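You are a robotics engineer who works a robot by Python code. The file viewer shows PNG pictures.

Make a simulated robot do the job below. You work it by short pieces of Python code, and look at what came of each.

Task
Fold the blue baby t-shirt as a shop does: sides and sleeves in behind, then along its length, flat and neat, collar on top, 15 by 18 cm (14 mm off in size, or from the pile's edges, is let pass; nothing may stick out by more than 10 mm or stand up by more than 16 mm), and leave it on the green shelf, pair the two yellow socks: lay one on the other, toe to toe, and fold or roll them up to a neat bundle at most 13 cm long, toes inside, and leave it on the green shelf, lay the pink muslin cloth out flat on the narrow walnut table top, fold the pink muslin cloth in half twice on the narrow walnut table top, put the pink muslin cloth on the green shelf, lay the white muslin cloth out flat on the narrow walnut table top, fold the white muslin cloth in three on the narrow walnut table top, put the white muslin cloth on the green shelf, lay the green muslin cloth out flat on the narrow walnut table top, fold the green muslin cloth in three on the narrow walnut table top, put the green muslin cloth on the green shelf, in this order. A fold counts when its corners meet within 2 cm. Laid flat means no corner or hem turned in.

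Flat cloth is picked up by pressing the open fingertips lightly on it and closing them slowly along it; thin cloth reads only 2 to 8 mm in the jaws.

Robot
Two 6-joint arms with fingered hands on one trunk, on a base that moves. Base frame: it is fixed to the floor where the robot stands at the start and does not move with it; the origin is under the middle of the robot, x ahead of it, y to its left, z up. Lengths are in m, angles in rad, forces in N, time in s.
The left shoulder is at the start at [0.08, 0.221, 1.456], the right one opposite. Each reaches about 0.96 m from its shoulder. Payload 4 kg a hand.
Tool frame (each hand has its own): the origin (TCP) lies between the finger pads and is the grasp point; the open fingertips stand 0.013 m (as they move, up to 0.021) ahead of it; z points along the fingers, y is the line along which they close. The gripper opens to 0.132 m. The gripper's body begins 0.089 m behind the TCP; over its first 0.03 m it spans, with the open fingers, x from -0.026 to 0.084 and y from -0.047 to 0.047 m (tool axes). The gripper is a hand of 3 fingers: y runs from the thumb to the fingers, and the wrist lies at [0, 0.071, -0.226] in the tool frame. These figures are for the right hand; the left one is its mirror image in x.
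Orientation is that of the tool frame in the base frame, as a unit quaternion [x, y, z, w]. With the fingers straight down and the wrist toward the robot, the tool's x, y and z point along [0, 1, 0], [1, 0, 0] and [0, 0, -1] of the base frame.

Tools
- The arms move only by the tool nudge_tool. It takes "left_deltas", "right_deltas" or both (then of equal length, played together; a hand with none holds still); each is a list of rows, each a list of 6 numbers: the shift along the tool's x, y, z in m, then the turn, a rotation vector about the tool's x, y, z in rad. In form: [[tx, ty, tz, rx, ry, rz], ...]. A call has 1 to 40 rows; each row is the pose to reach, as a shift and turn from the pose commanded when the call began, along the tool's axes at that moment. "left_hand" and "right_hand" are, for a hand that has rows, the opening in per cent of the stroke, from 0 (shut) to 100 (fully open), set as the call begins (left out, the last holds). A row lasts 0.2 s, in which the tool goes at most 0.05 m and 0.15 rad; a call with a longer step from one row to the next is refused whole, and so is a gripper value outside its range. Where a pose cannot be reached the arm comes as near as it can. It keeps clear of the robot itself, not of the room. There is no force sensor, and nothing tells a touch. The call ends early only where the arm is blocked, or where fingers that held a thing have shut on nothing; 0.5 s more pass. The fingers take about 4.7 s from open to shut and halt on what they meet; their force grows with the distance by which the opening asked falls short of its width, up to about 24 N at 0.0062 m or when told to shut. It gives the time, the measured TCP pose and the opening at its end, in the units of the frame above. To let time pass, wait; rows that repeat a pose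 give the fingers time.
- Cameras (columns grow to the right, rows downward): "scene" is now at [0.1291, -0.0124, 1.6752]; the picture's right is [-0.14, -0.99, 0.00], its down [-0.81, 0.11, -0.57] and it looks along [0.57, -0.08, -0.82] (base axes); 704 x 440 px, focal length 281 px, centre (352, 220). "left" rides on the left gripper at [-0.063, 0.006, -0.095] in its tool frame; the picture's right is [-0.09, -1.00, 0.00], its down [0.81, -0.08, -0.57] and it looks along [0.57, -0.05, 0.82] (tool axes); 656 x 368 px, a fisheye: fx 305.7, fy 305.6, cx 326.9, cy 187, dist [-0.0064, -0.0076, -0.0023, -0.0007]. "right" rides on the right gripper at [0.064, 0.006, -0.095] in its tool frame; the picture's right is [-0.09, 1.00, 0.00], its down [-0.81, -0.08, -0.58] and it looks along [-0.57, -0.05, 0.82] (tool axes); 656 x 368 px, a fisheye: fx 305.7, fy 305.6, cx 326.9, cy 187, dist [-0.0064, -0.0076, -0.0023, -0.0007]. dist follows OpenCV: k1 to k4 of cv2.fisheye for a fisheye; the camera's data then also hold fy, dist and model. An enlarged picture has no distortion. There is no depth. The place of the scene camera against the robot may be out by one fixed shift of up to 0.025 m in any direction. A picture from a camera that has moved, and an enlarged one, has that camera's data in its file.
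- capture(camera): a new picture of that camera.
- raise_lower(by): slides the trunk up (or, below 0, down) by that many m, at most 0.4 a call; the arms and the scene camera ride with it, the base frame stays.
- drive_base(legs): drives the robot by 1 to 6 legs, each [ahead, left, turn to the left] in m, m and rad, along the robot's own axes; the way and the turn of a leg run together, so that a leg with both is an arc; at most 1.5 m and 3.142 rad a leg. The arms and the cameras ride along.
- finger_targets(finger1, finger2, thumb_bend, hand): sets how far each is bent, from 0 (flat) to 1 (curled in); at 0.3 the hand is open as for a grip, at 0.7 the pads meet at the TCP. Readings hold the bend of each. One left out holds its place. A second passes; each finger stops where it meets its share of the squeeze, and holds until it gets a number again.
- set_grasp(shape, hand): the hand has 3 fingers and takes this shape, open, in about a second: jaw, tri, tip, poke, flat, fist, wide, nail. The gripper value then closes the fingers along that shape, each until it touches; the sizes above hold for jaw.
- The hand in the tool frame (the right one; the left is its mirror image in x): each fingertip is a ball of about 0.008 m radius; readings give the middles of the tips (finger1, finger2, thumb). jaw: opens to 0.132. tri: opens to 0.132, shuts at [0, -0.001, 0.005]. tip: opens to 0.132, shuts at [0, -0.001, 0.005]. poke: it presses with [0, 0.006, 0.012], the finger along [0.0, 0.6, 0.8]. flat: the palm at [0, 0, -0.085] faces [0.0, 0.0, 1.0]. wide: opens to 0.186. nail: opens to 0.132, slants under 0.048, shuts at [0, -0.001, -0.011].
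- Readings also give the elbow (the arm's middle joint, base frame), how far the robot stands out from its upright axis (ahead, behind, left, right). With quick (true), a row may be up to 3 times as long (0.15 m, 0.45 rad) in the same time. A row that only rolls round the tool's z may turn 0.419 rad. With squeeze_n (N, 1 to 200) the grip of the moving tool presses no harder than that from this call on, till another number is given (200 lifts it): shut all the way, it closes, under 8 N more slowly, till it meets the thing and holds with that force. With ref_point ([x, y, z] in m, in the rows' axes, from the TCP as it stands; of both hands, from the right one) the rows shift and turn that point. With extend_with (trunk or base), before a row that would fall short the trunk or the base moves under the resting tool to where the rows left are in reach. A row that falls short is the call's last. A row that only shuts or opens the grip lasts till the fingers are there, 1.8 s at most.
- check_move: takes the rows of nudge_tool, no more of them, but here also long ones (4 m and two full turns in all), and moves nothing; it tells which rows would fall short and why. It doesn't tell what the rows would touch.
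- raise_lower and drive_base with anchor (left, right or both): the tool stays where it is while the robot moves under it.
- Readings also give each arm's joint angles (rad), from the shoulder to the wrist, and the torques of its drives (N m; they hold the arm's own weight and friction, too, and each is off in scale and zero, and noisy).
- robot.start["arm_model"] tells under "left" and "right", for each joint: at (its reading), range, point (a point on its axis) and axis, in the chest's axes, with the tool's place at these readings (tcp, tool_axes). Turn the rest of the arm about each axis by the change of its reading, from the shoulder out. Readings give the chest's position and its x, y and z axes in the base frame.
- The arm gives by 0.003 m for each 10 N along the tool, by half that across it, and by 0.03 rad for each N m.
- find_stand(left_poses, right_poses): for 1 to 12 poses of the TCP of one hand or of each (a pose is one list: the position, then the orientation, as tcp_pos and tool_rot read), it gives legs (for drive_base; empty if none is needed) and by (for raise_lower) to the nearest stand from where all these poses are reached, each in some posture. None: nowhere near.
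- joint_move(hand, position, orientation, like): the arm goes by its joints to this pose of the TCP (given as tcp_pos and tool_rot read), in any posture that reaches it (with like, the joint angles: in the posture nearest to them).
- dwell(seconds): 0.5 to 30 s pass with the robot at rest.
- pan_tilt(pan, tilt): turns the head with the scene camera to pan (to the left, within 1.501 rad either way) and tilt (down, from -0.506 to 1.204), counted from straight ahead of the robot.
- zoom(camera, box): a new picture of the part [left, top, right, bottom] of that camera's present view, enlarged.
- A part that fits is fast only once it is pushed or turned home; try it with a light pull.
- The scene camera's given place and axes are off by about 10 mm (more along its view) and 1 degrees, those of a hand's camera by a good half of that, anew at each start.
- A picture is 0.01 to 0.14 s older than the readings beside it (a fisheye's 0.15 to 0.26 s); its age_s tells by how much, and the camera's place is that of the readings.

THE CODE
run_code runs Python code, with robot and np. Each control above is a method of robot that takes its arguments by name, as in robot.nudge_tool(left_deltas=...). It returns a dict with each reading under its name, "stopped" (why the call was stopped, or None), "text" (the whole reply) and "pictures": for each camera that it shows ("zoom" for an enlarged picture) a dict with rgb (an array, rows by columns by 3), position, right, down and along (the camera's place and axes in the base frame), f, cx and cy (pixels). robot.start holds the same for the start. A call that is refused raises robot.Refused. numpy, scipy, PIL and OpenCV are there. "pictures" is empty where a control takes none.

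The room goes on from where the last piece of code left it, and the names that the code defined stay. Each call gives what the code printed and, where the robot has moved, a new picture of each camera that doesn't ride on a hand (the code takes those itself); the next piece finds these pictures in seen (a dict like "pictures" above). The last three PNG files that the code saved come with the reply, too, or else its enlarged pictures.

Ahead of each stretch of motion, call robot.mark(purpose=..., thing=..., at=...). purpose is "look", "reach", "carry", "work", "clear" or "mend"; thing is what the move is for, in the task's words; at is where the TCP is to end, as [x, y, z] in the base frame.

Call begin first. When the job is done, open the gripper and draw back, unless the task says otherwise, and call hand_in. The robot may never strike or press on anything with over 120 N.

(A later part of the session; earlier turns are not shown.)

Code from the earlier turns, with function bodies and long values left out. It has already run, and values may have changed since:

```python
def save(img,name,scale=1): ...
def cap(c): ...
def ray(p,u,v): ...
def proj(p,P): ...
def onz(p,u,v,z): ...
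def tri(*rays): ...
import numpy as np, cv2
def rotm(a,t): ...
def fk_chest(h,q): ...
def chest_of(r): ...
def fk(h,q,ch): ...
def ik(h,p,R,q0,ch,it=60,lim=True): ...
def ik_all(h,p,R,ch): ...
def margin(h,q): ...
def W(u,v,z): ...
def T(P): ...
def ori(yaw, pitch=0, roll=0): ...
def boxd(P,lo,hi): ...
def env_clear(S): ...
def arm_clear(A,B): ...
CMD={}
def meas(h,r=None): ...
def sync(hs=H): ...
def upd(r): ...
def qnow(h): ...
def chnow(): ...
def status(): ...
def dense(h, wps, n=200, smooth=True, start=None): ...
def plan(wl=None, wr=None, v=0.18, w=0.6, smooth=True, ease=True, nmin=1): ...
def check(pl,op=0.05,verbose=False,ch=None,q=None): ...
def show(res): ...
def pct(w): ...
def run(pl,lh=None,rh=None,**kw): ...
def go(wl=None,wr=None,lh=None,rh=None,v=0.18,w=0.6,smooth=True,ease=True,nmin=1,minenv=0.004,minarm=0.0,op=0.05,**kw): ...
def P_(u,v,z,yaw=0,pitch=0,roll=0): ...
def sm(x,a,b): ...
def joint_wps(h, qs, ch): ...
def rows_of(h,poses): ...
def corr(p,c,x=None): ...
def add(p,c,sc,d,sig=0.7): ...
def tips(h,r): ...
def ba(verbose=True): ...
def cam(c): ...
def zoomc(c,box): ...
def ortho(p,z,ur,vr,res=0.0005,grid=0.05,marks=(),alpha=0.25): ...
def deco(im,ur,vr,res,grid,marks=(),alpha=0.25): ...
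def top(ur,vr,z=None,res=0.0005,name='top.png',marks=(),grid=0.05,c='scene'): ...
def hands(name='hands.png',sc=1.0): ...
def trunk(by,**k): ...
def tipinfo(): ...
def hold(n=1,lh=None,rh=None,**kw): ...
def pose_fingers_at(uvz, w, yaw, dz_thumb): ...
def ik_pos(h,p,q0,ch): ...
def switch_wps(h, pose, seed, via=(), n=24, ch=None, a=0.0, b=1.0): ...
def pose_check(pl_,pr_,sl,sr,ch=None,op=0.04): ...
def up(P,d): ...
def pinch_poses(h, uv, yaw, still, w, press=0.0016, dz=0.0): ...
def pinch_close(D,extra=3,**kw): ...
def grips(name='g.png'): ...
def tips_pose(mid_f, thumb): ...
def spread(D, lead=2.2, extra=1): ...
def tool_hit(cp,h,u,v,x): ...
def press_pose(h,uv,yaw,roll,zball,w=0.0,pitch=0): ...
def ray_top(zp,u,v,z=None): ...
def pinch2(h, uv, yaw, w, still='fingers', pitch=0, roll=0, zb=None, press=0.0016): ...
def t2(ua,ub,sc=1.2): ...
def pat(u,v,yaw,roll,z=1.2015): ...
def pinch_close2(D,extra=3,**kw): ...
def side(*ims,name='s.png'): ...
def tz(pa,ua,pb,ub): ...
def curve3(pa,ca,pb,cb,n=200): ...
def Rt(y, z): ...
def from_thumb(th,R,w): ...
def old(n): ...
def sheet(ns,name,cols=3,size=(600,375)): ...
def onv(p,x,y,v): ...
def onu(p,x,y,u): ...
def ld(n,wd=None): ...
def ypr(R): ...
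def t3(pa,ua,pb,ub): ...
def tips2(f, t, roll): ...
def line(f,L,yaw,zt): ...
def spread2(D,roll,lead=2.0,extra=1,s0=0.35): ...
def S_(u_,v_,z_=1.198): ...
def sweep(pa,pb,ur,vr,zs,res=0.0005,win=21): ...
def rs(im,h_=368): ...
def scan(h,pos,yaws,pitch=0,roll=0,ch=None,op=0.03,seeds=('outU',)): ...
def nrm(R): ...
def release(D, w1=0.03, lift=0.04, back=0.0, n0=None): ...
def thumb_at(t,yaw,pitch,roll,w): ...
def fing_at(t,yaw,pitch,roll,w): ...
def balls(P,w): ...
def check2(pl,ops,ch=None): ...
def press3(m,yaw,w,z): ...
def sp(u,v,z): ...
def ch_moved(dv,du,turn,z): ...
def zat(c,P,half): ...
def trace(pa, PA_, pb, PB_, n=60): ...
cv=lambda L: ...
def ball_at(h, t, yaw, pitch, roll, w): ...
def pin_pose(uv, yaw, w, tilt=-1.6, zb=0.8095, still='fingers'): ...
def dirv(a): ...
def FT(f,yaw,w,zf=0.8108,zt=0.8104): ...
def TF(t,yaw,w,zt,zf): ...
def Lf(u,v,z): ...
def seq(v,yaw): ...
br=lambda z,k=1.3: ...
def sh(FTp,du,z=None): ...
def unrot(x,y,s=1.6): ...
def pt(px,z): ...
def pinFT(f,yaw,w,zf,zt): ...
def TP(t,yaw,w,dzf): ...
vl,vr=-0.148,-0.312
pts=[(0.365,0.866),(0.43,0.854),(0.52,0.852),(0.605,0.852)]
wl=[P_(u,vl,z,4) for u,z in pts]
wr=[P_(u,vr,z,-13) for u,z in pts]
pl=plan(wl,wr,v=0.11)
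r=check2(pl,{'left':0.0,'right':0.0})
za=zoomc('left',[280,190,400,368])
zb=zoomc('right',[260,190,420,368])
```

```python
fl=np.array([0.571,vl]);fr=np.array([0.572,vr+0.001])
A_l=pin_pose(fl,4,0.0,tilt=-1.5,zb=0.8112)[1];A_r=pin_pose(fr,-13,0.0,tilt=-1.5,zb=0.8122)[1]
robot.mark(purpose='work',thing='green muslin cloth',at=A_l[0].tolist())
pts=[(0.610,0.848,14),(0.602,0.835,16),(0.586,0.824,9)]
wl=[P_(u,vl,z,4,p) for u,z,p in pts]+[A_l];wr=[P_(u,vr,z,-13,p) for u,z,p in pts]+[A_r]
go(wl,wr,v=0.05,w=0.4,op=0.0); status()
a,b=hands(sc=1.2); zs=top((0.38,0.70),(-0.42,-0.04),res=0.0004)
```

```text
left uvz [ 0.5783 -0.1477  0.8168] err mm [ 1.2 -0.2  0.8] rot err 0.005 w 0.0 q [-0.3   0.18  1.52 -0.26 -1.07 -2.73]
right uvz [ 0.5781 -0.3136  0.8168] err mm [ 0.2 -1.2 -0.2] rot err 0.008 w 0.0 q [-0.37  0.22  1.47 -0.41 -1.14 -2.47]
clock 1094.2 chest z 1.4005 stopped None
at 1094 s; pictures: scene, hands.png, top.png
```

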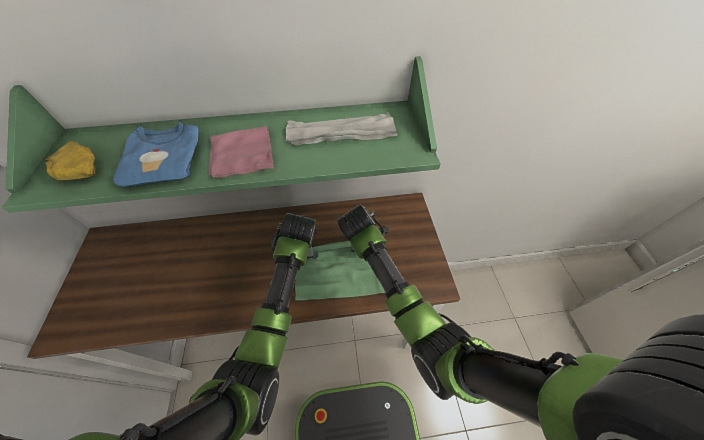

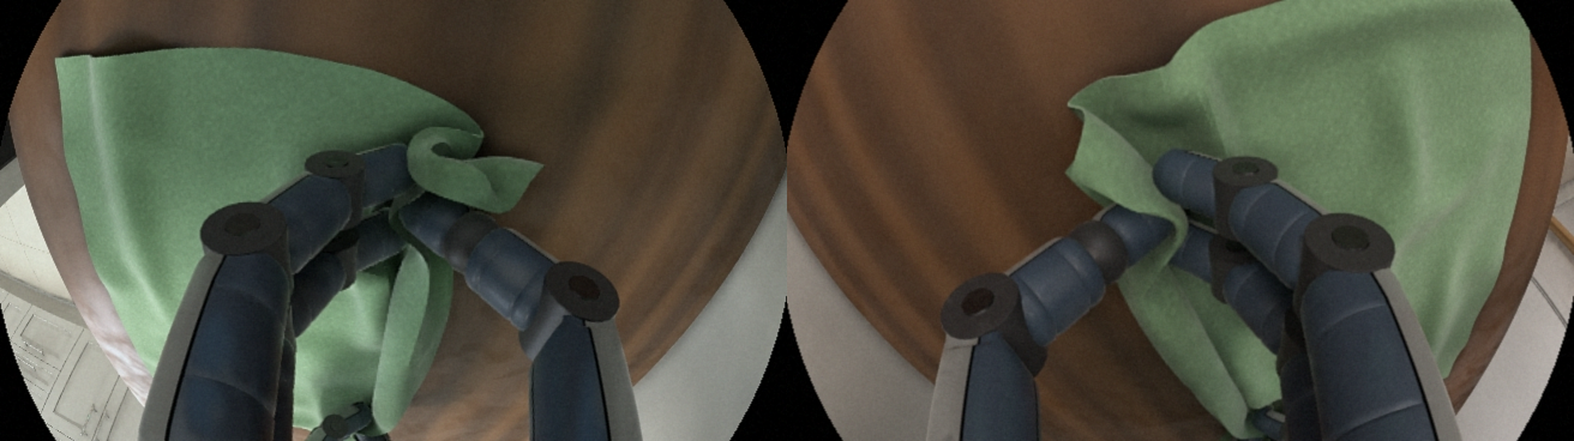

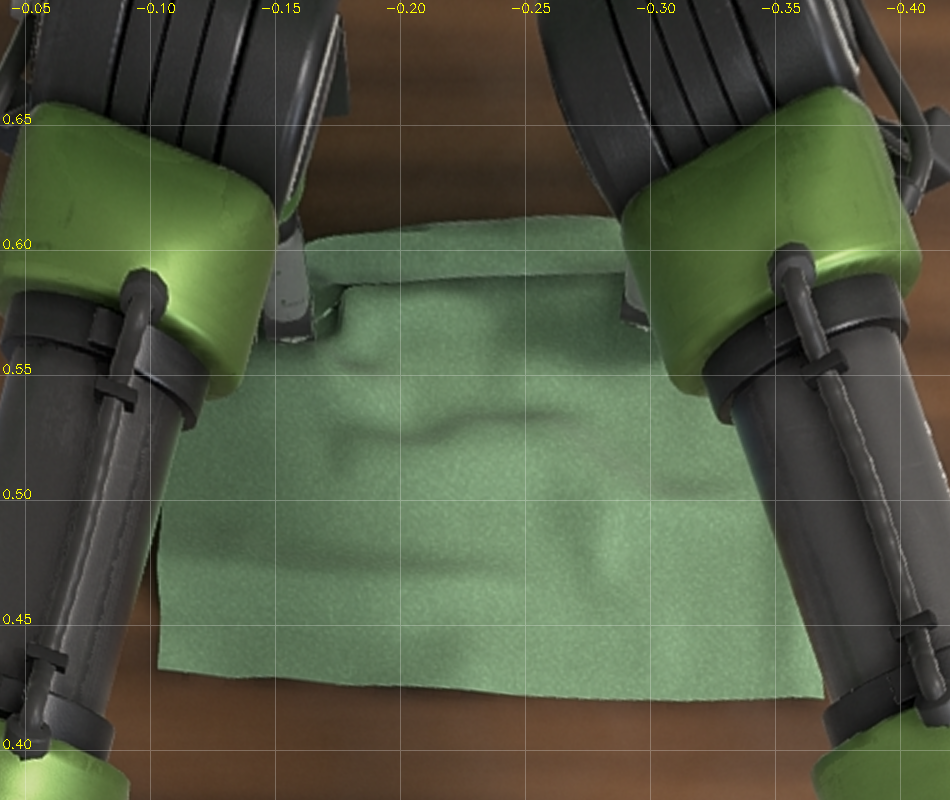

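```python
fl=np.array([0.607,vl]);fr=np.array([0.612,vr+0.001])
A_l=pin_pose(fl,4,0.0,tilt=-1.5,zb=0.8112)[1];A_r=pin_pose(fr,-13,0.0,tilt=-1.5,zb=0.8122)[1]
robot.mark(purpose='work',thing='green muslin cloth',at=A_l[0].tolist())
wl=[P_(0.583,vl,0.824,4,6),P_(0.60,vl,0.825,4,10),P_(0.612,vl,0.822,4,6)]
wr=[P_(0.584,vr,0.825,-13,6),P_(0.603,vr,0.826,-13,10),P_(0.617,vr,0.823,-13,6)]
go(wl,wr,v=0.04,w=0.4,op=0.0); status()
a,b=hands(sc=1.2); zs=top((0.38,0.70),(-0.42,-0.04),res=0.0004)
```

```text
left uvz [ 0.6126 -0.1483  0.8214] err mm [ 0.6 -0.3 -0.6] rot err 0.007 w 0.0 q [-0.3   0.2   1.48 -0.32 -0.93 -2.69]
right uvz [ 0.6164 -0.3135  0.8209] err mm [-0.6 -1.5 -2.1] rot err 0.006 w 0.0 q [-0.36  0.24  1.42 -0.48 -1.   -2.41]
clock 1096.6 chest z 1.4004 stopped None
at 1097 s; pictures: scene, hands.png, top.png
```

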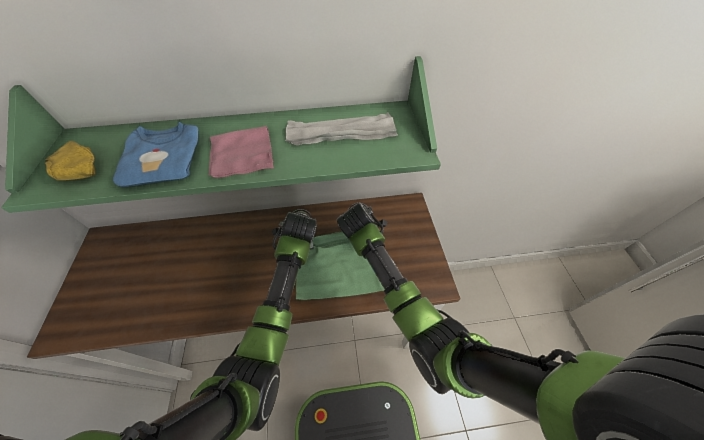

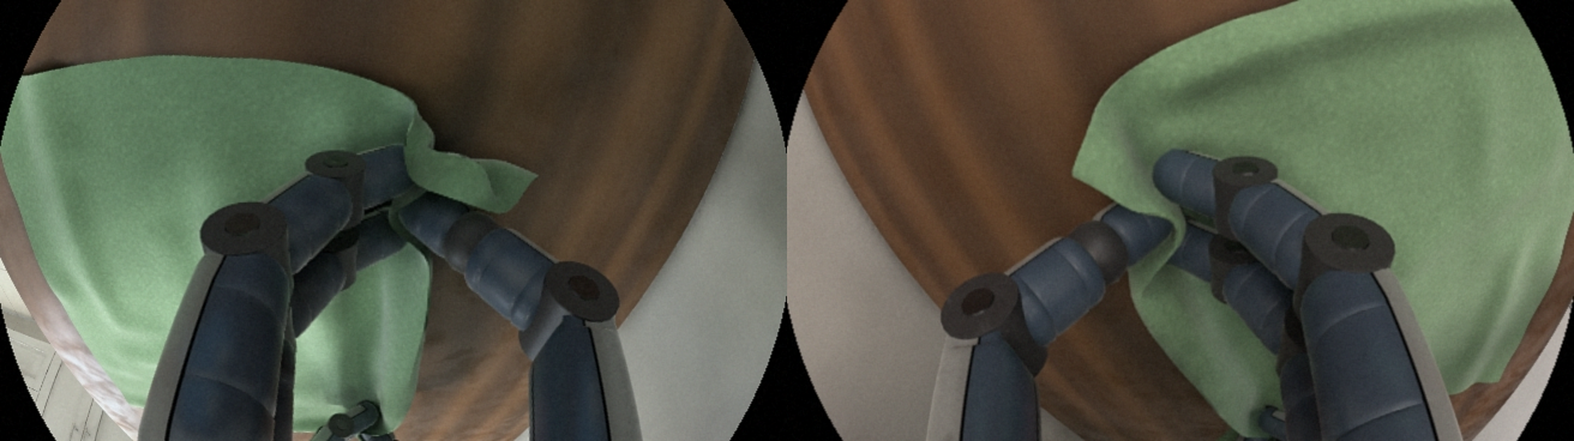

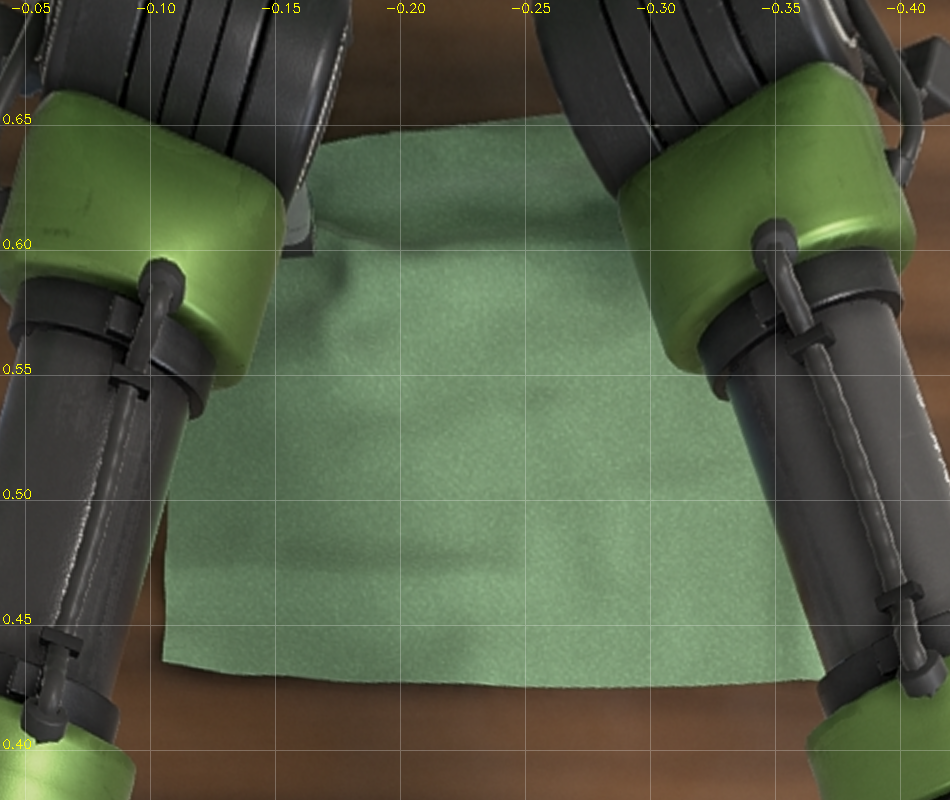

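```python
robot.mark(purpose='mend',thing='green muslin cloth',at=W(0.59,vl,0.85).tolist())
pts=[(0.606,0.842,18),(0.596,0.856,42),(0.590,0.856,66)]
wl=[P_(u,vl,z,y,p) for (u,z,p),y in zip(pts,(4,2,0))];wr=[P_(u+0.003,vr,z,y,p) for (u,z,p),y in zip(pts,(-11,-8,-5))]
pl=plan(wl,wr,v=0.06,w=0.55); r=check2(pl,{'left':0.0,'right':0.0})
if r[0]<0.002 and r[1]>0.002 and r[2]>0.005:
    run(pl); status(); a,b=hands(sc=1.2); zs=top((0.38,0.72),(-0.42,-0.04),res=0.0004)
```

```text
ik 0.0 mar 0.32 (0.024, 'fing', 'table', 'left', 0) (0.037, 'wrist', 'wrist', 0) 12 {'left': [-0.42, -0.13, 1.39, -2.51, -0.72, -0.63], 'right': [-0.52, -0.09, 1.35, -2.33, -0.82, -0.72]}
left uvz [ 0.5902 -0.1482  0.8556] err mm [ 0.2 -0.2 -0.4] rot err 0.006 w 0.0 q [-0.43 -0.13  1.39 -2.51 -0.73 -0.63]
right uvz [ 0.5925 -0.3126  0.8541] err mm [-0.5 -0.6 -1.9] rot err 0.005 w 0.0 q [-0.52 -0.09  1.35 -2.33 -0.82 -0.72]
clock 1100.7 chest z 1.4004 stopped None
at 1102 s; pictures: scene, hands.png, top.png
```

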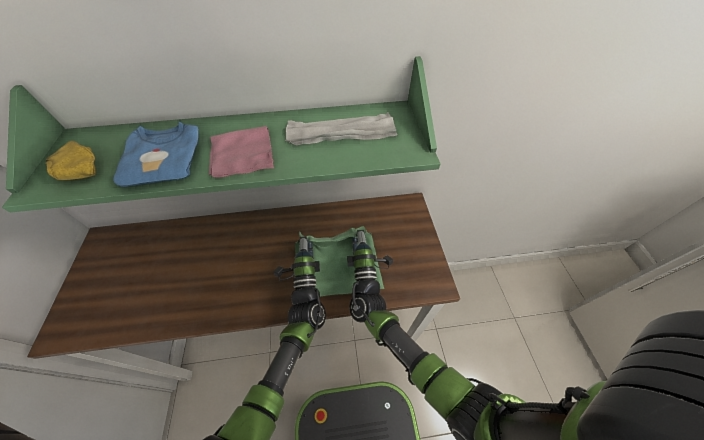

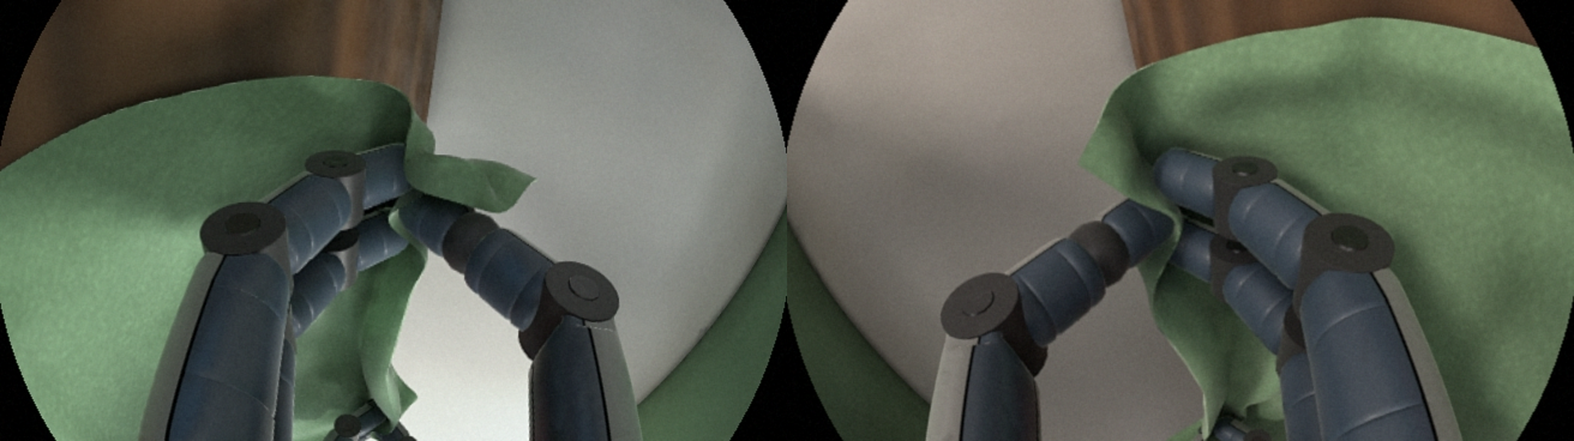

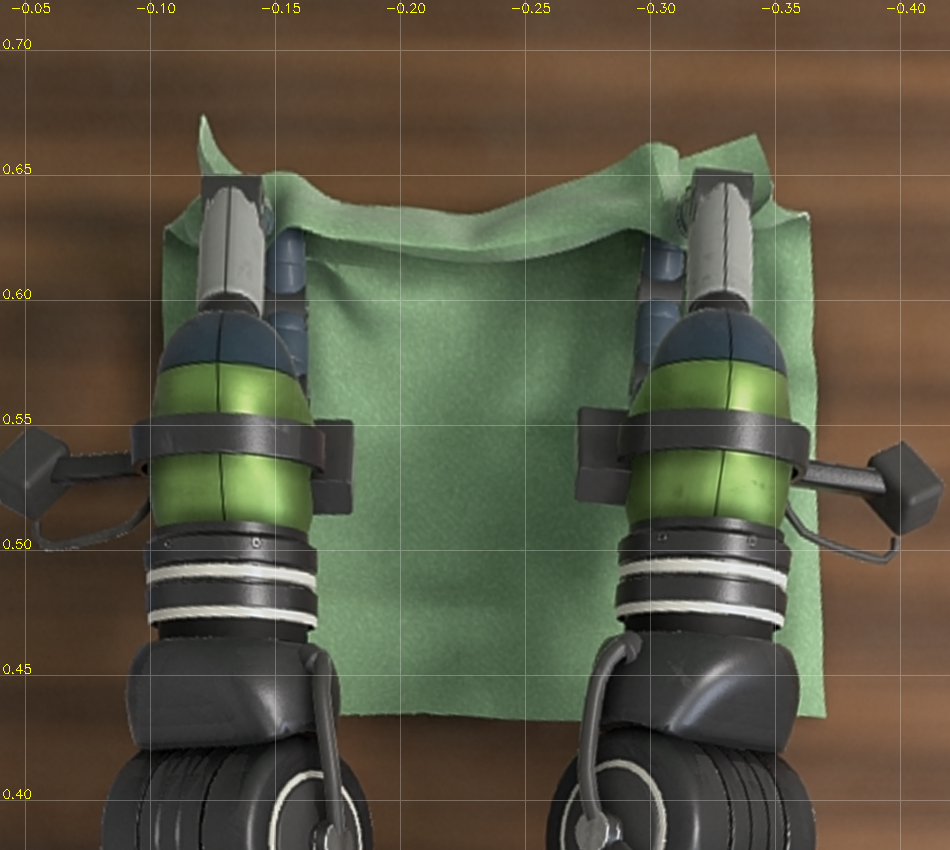

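```python
fl=np.array([0.604,vl]);fr=np.array([0.607,vr+0.001])
A_l=pin_pose(fl,3,0.0,tilt=-1.5,zb=0.8112)[1];A_r=pin_pose(fr,-8,0.0,tilt=-1.5,zb=0.8122)[1]
robot.mark(purpose='mend',thing='green muslin cloth',at=A_l[0].tolist())
pts=[(0.601,0.841,63),(0.612,0.8275,52),(0.615,0.8235,36),(0.613,0.820,18)]
wl=[P_(u,vl,z,1,p) for (u,z,p) in pts]+[A_l];wr=[P_(u+0.003,vr,z+0.001,-6,p) for (u,z,p) in pts]+[A_r]
pl=plan(wl,wr,v=0.05,w=0.5); r=check2(pl,{'left':0.0,'right':0.0})
if r[0]<0.002 and r[1]>0.002 and r[2]>0.005:
    run(pl); status(); a,b=hands(sc=1.2); zs=top((0.38,0.72),(-0.42,-0.04),res=0.0004)
```

```text
ik 0.0 mar 0.23 (0.005, 'fing', 'table', 'left', 4) (0.045, 'wrist', 'wrist', 13) 16 {'left': [-0.27, 0.28, 1.38, -0.23, -1.02, -2.77], 'right': [-0.33, 0.32, 1.33, -0.33, -1.06, -2.59]}
left uvz [ 0.6108 -0.1476  0.8159] err mm [ 0.6  0.1 -0.1] rot err 0.003 w 0.0 q [-0.27  0.27  1.4  -0.23 -1.03 -2.76]
right uvz [ 0.6125 -0.3136  0.816 ] err mm [-0.5 -1.7 -1. ] rot err 0.012 w 0.0 q [-0.33  0.31  1.35 -0.34 -1.07 -2.59]
clock 1105.5 chest z 1.4004 stopped None
at 1106 s; pictures: scene, hands.png, top.png
```

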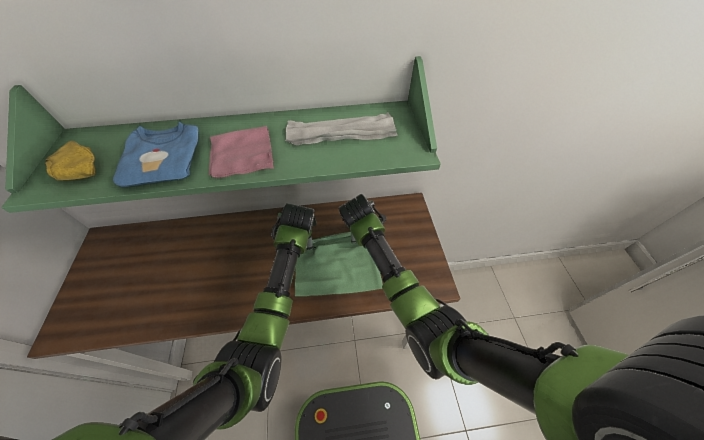

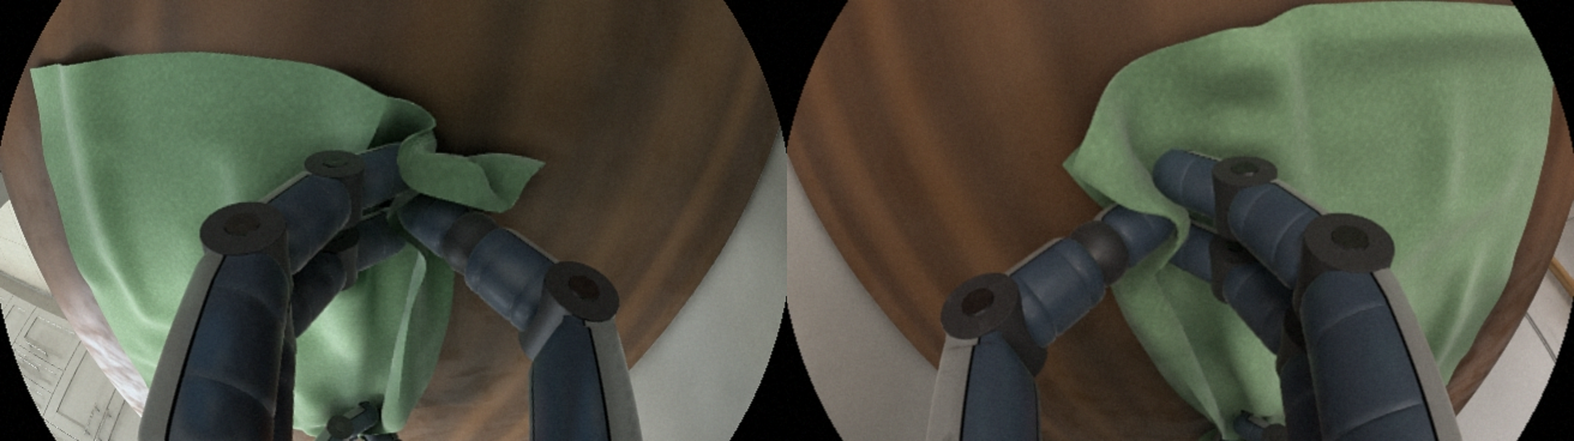

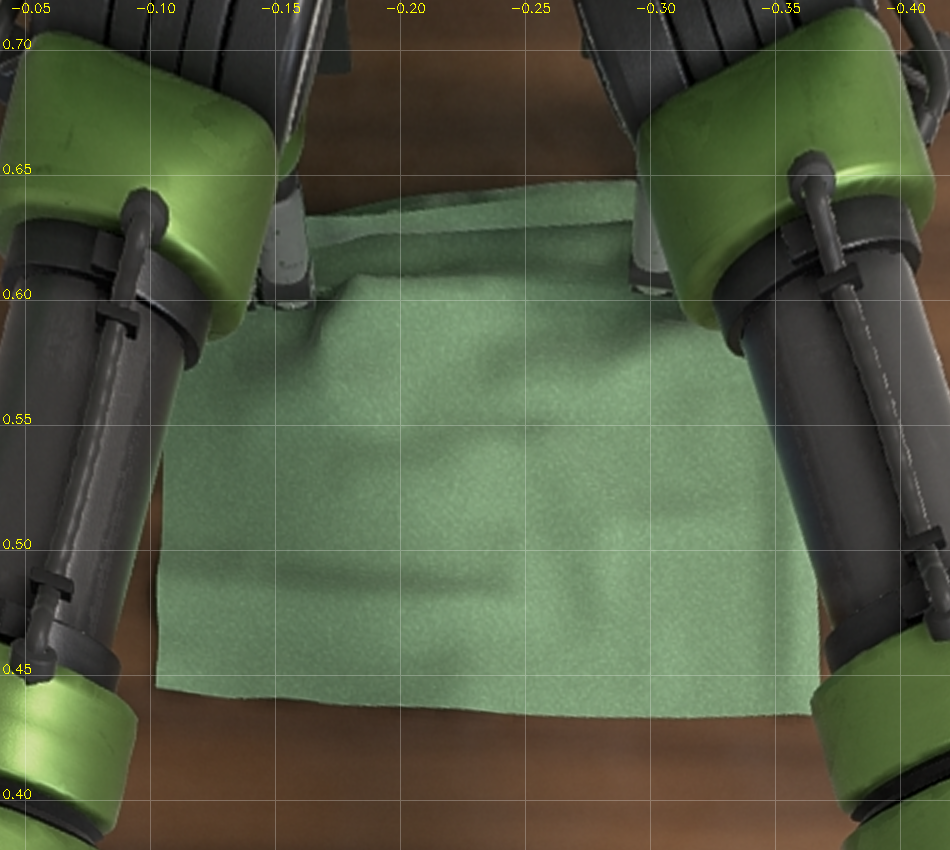

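```python
Dd={'left':FT(fl,3,0.0,0.8106,0.8102)+FT(fl+[0.004,0.002],6,0.056,0.8106,0.8100),'right':FT(fr,-8,0.0,0.8116,0.8112)+FT(fr+[0.008,-0.001],-11,0.052,0.8116,0.8110)}
spread2(Dd,{'left':0,'right':0},lead=1.0,extra=1)
status(); a,b=hands(sc=1.2); zs=top((0.38,0.74),(-0.42,-0.04),res=0.0004)
```

```text
left uvz [ 0.6442 -0.1423  0.8153] err mm [ 0.3 -0.   0.5] rot err 0.006 w 0.0573 q [-0.25  0.36  1.26 -0.26 -0.99 -2.71]
right uvz [ 0.6484 -0.3198  0.8167] err mm [-0.  -1.3  0.9] rot err 0.009 w 0.0533 q [-0.3   0.4   1.21 -0.37 -1.02 -2.53]
clock 1109.0 chest z 1.4005 stopped None
at 1109 s; pictures: scene, hands.png, top.png
```

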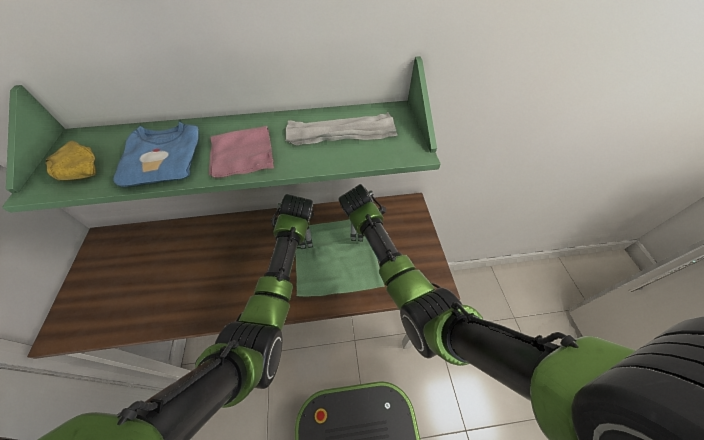

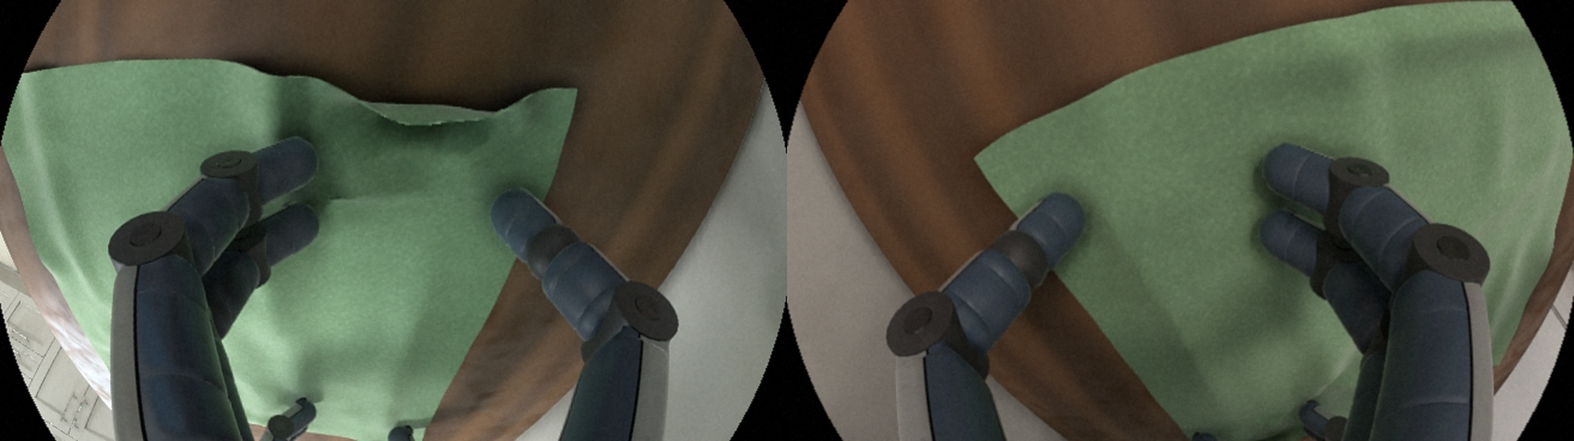

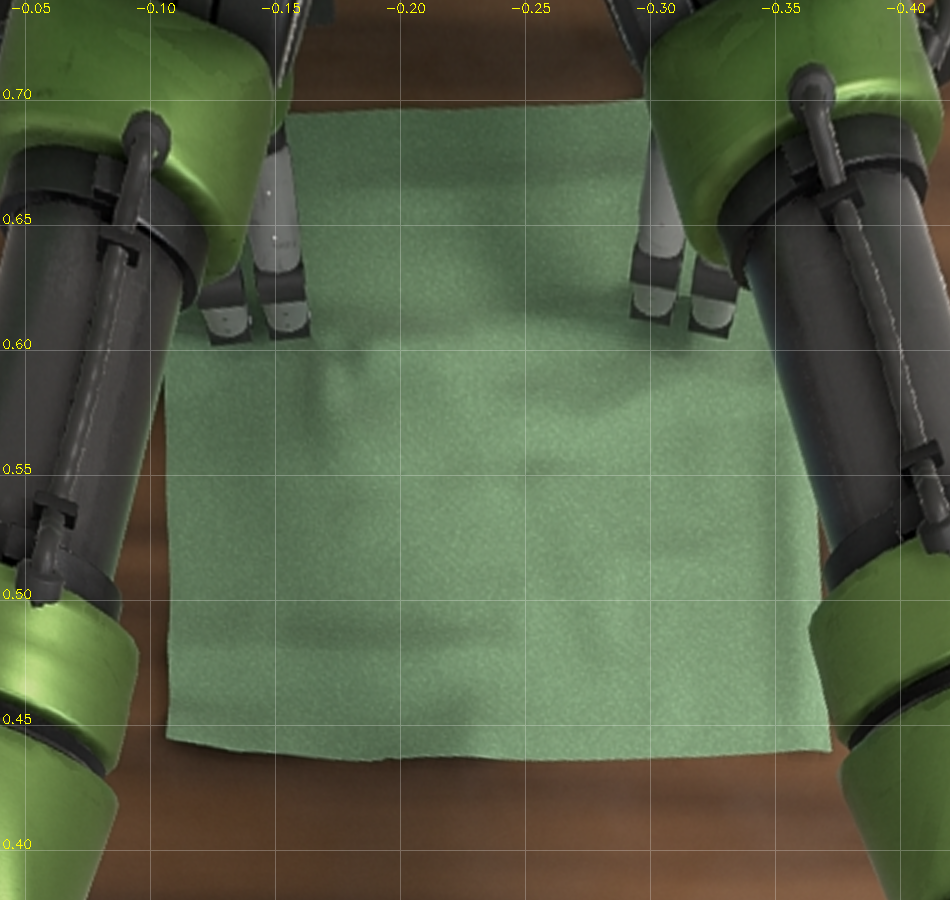

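```python
for px in [(365,100),(405,123),(440,105),(495,115),(575,89),(330,85)]:
    print(np.round(T(onz(a,px[0]/1.2,px[1]/1.2,0.806)),4))
def LW(v,z,u=0.636,w=0.010): return tips2(*FT(np.array([u,v]),2,w,z,z-0.0003),0)[0]
robot.mark(purpose='work',thing='green muslin cloth',at=LW(-0.108,0.81)[0].tolist())
p0=CMD['left']
rows=[up(p0,0.004),up(p0,0.010)]+[LW(-0.144,0.823)]*6
r_=run({'left':rows},0.010,None); status()
```

```text
[ 0.6262 -0.1125  0.806 ]
[ 0.6392 -0.1173  0.806 ]
[ 0.6481 -0.1095  0.806 ]
[ 0.6653 -0.1084  0.806 ]
[ 0.6882 -0.0927  0.806 ]
[ 0.6153 -0.1097  0.806 ]
left uvz [ 0.6501 -0.1434  0.827 ] err mm [ 0.9  0.1 -0.4] rot err 0.009 w 0.0098 q [-0.24  0.39  1.26 -0.2  -1.02 -2.82]
right uvz [ 0.6494 -0.3201  0.8164] err mm [ 0.9 -1.6  0.6] rot err 0.009 w 0.0515 q [-0.3   0.4   1.21 -0.37 -1.02 -2.53]
clock 1111.3 chest z 1.4004 stopped None
at 1111 s; pictures: scene
```

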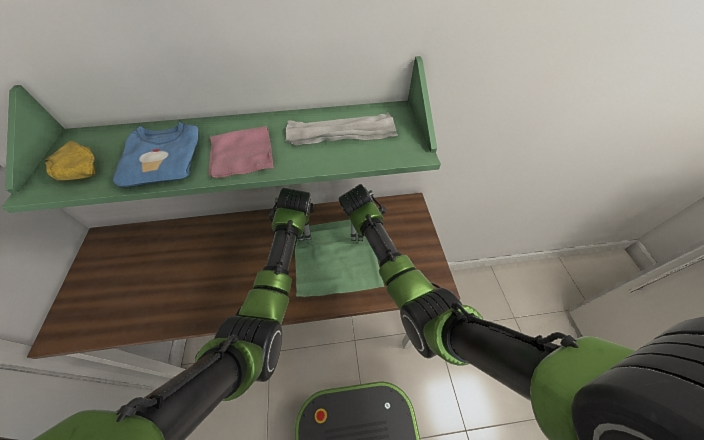

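```python
rows=[LW(-0.140,0.817),LW(-0.134,0.8135),LW(-0.128,0.8128),LW(-0.122,0.8126),LW(-0.118,0.812)]+[LW(-0.117,0.8098)]*7+[LW(-0.114,0.8122),LW(-0.109,0.8124),LW(-0.105,0.812)]+[LW(-0.104,0.8098)]*7
run({'left':rows}); a,b=hands('h0.png',sc=1.2)
robot.mark(purpose='clear',thing='green muslin cloth',at=W(0.60,-0.135,0.86).tolist())
go([up(CMD['left'],0.014),P_(0.63,-0.12,0.85,2),P_(0.60,-0.135,0.86,1)],[up(CMD['right'],0.014),P_(0.63,-0.325,0.852,-7),P_(0.60,-0.333,0.861,-1)],0.044,None,v=0.08)
a,b=hands(sc=1.2)
za=zat('left',(0.65,-0.11,0.808),60); save(br(za,1.4),'a.png')
```

```text
at 1119 s; pictures: scene, h0.png, hands.png, a.png
```

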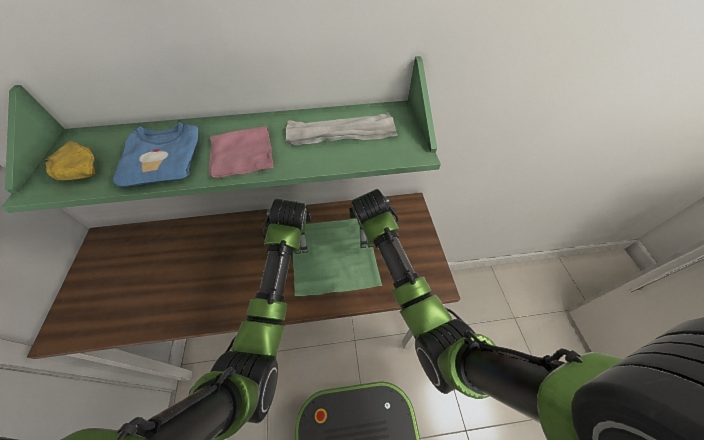

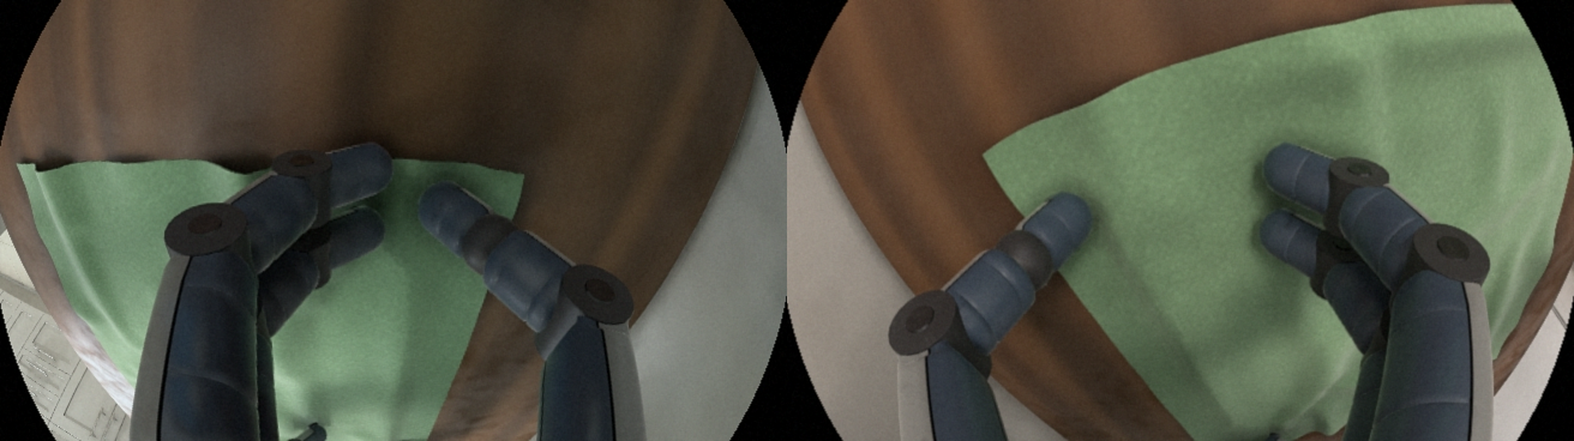

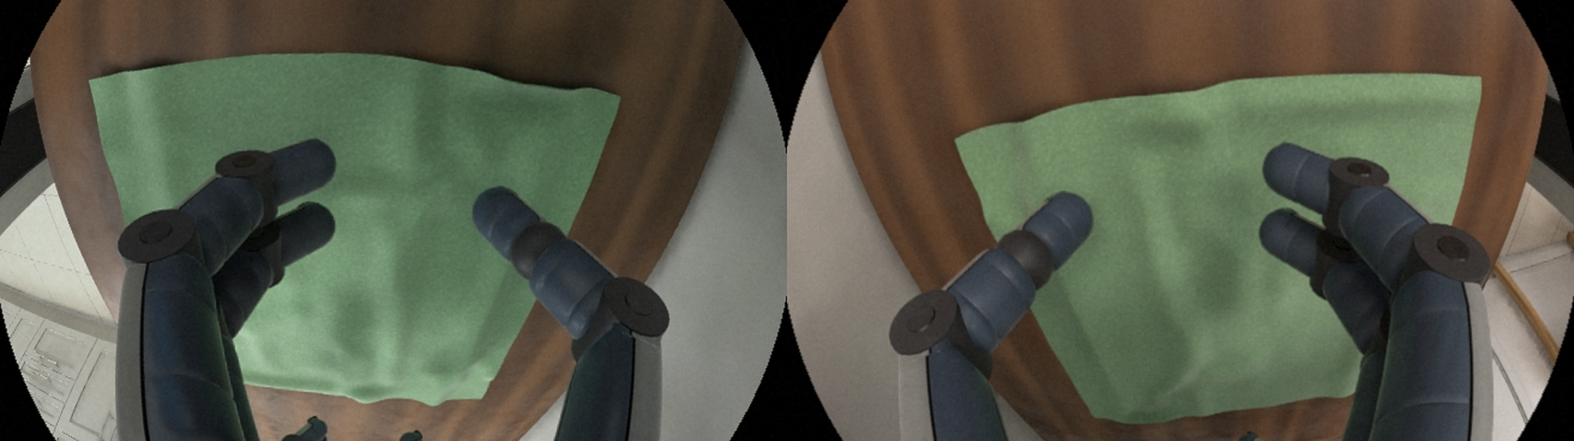

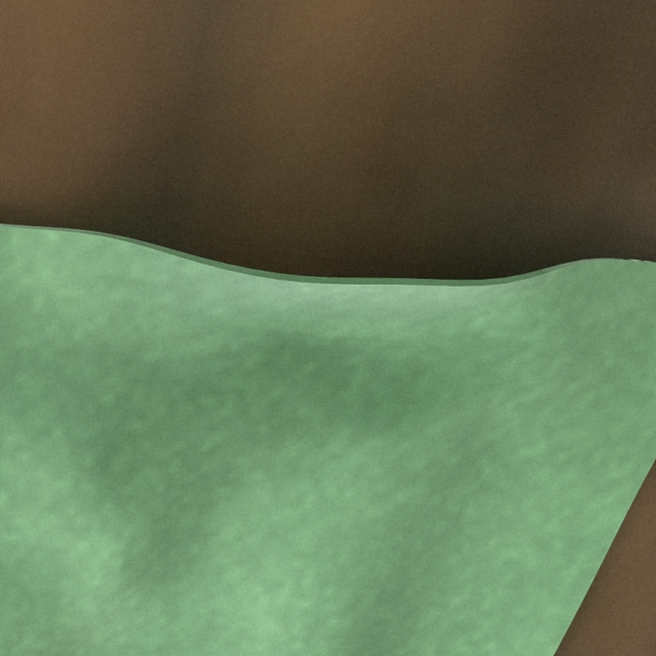

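```python
upd(robot.dwell(seconds=1.5))
a,b=hands(sc=1.2)
ia=ortho(a,0.805,(0.41,0.73),(-0.22,-0.07),res=0.0004,grid=0.02);ib=ortho(b,0.805,(0.41,0.73),(-0.39,-0.24),res=0.0004,grid=0.02)
side(ia,ib); zs=top((0.40,0.74),(-0.42,-0.04),res=0.0004,grid=0.02)
```

```text
at 1120 s; pictures: scene, hands.png, s.png, top.png
```

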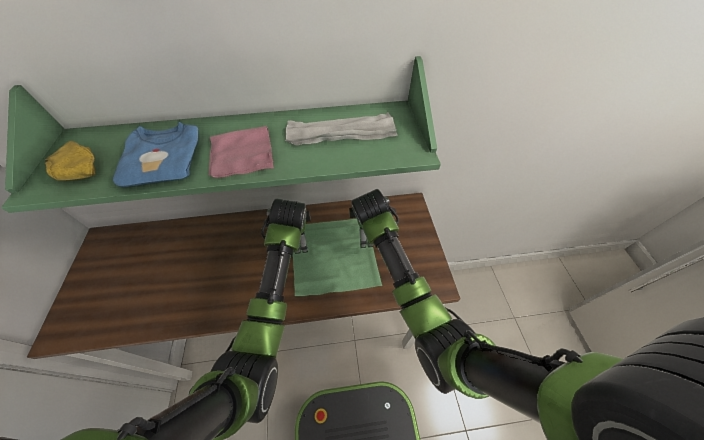

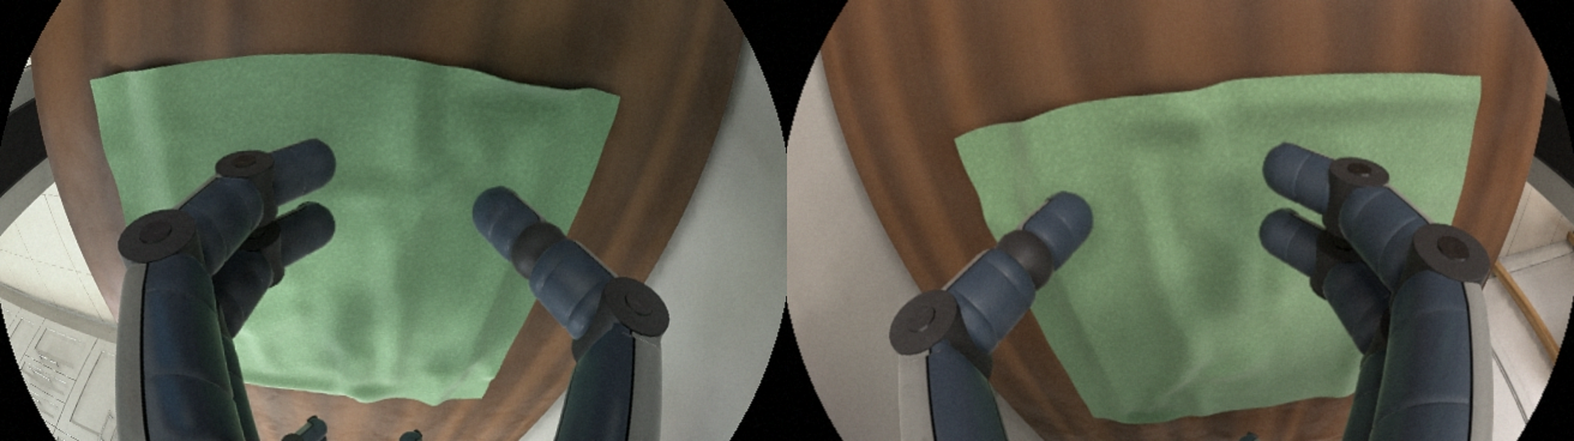

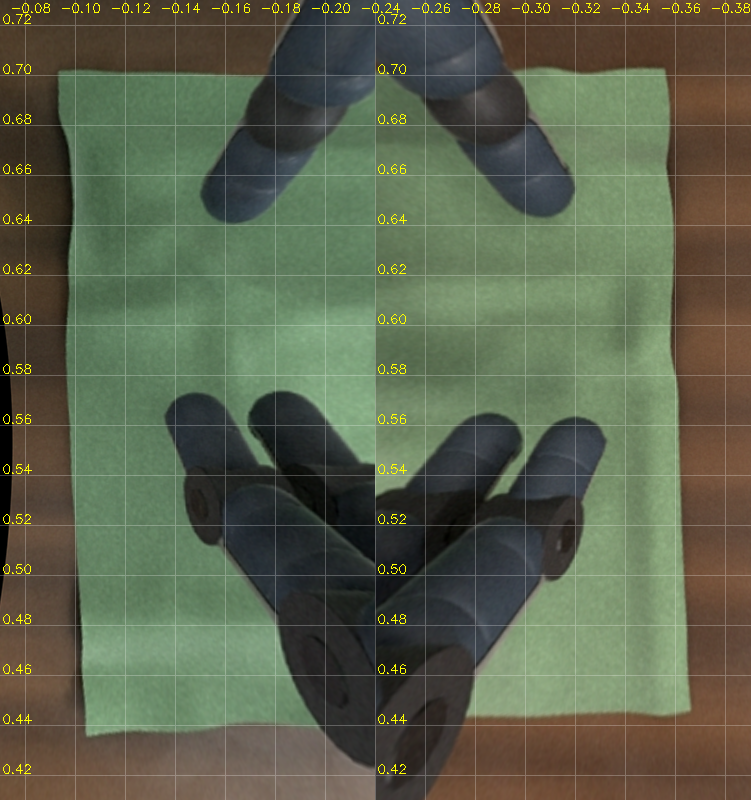

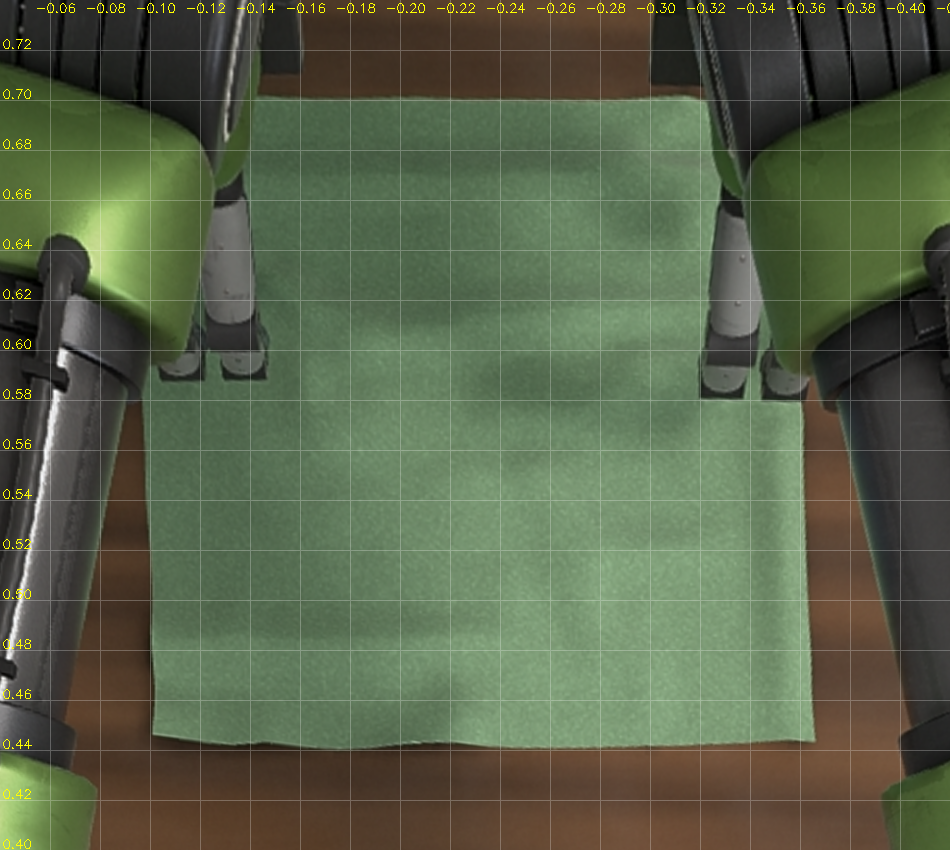

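```python
vl,vr=-0.128,-0.329
PL=pin_pose((0.588,vl),2,0.042,tilt=-1.7,zb=0.8106);PR=pin_pose((0.589,vr),0,0.042,tilt=-1.7,zb=0.8117)
robot.mark(purpose='reach',thing='green muslin cloth',at=PL[1][0].tolist())
pl=plan([up(PL[0],0.026),up(PL[0],0.008),PL[0]],[up(PR[0],0.026),up(PR[0],0.008),PR[0]],v=0.06); r=check2(pl,{'left':0.044,'right':0.05})
if r[0]<0.002 and r[1]>0.002 and r[2]>0.005:
    rr=run(pl,None,0.043)
    if not rr['stopped']:
        status(); tipinfo()
        pinch_close({'left':PL,'right':PR},extra=3); status()
        a,b=hands(sc=1.2); zs=top((0.40,0.74),(-0.42,-0.04),res=0.0004,grid=0.02)
```

```text
ik 0.0 mar 0.14 (0.018, 'fing', 'table', 'left', 6) (0.089, 'wrist', 'wrist', 0) 7 {'left': [-0.22, 0.28, 1.37, -0.18, -1.01, -2.84], 'right': [-0.28, 0.3, 1.35, -0.21, -1.01, -2.81]}
left uvz [ 0.6186 -0.127   0.8157] err mm [ 1. -0.  1.] rot err 0.006 w 0.044 q [-0.22  0.28  1.39 -0.19 -1.01 -2.84]
right uvz [ 0.6186 -0.3308  0.816 ] err mm [-0.1 -1.8  0.2] rot err 0.007 w 0.0437 q [-0.28  0.3   1.36 -0.21 -1.02 -2.8 ]
clock 1121.7 chest z 1.4005 stopped None
left tips uvz [[0.5875, -0.1159, 0.8111], [0.5891, -0.1399, 0.8118], [0.6502, -0.1252, 0.8102]] bend [0.57, 0.57, 0.57] tq [0.98, 13.15, -0.24, 7.96, -0.23, 0.35, -0.05]
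right tips uvz [[0.59, -0.3424, 0.8117], [0.5881, -0.3186, 0.8118], [0.65, -0.3308, 0.8116]] bend [0.57, 0.57, 0.57] tq [-1.71, 13.7, -0.23, 7.31, -0.05, 0.06, -0.07]
left uvz [ 0.5951 -0.1284  0.817 ] err mm [ 1.  -0.6  1.6] rot err 0.005 w 0.0 q [-0.24  0.22  1.48 -0.2  -1.04 -2.83]
right uvz [ 0.5954 -0.3303  0.8159] err mm [ 0.2 -1.3 -0.6] rot err 0.007 w 0.0 q [-0.29  0.23  1.45 -0.22 -1.04 -2.79]
clock 1124.6 chest z 1.4004 stopped None
at 1125 s; pictures: scene, hands.png, top.png
```

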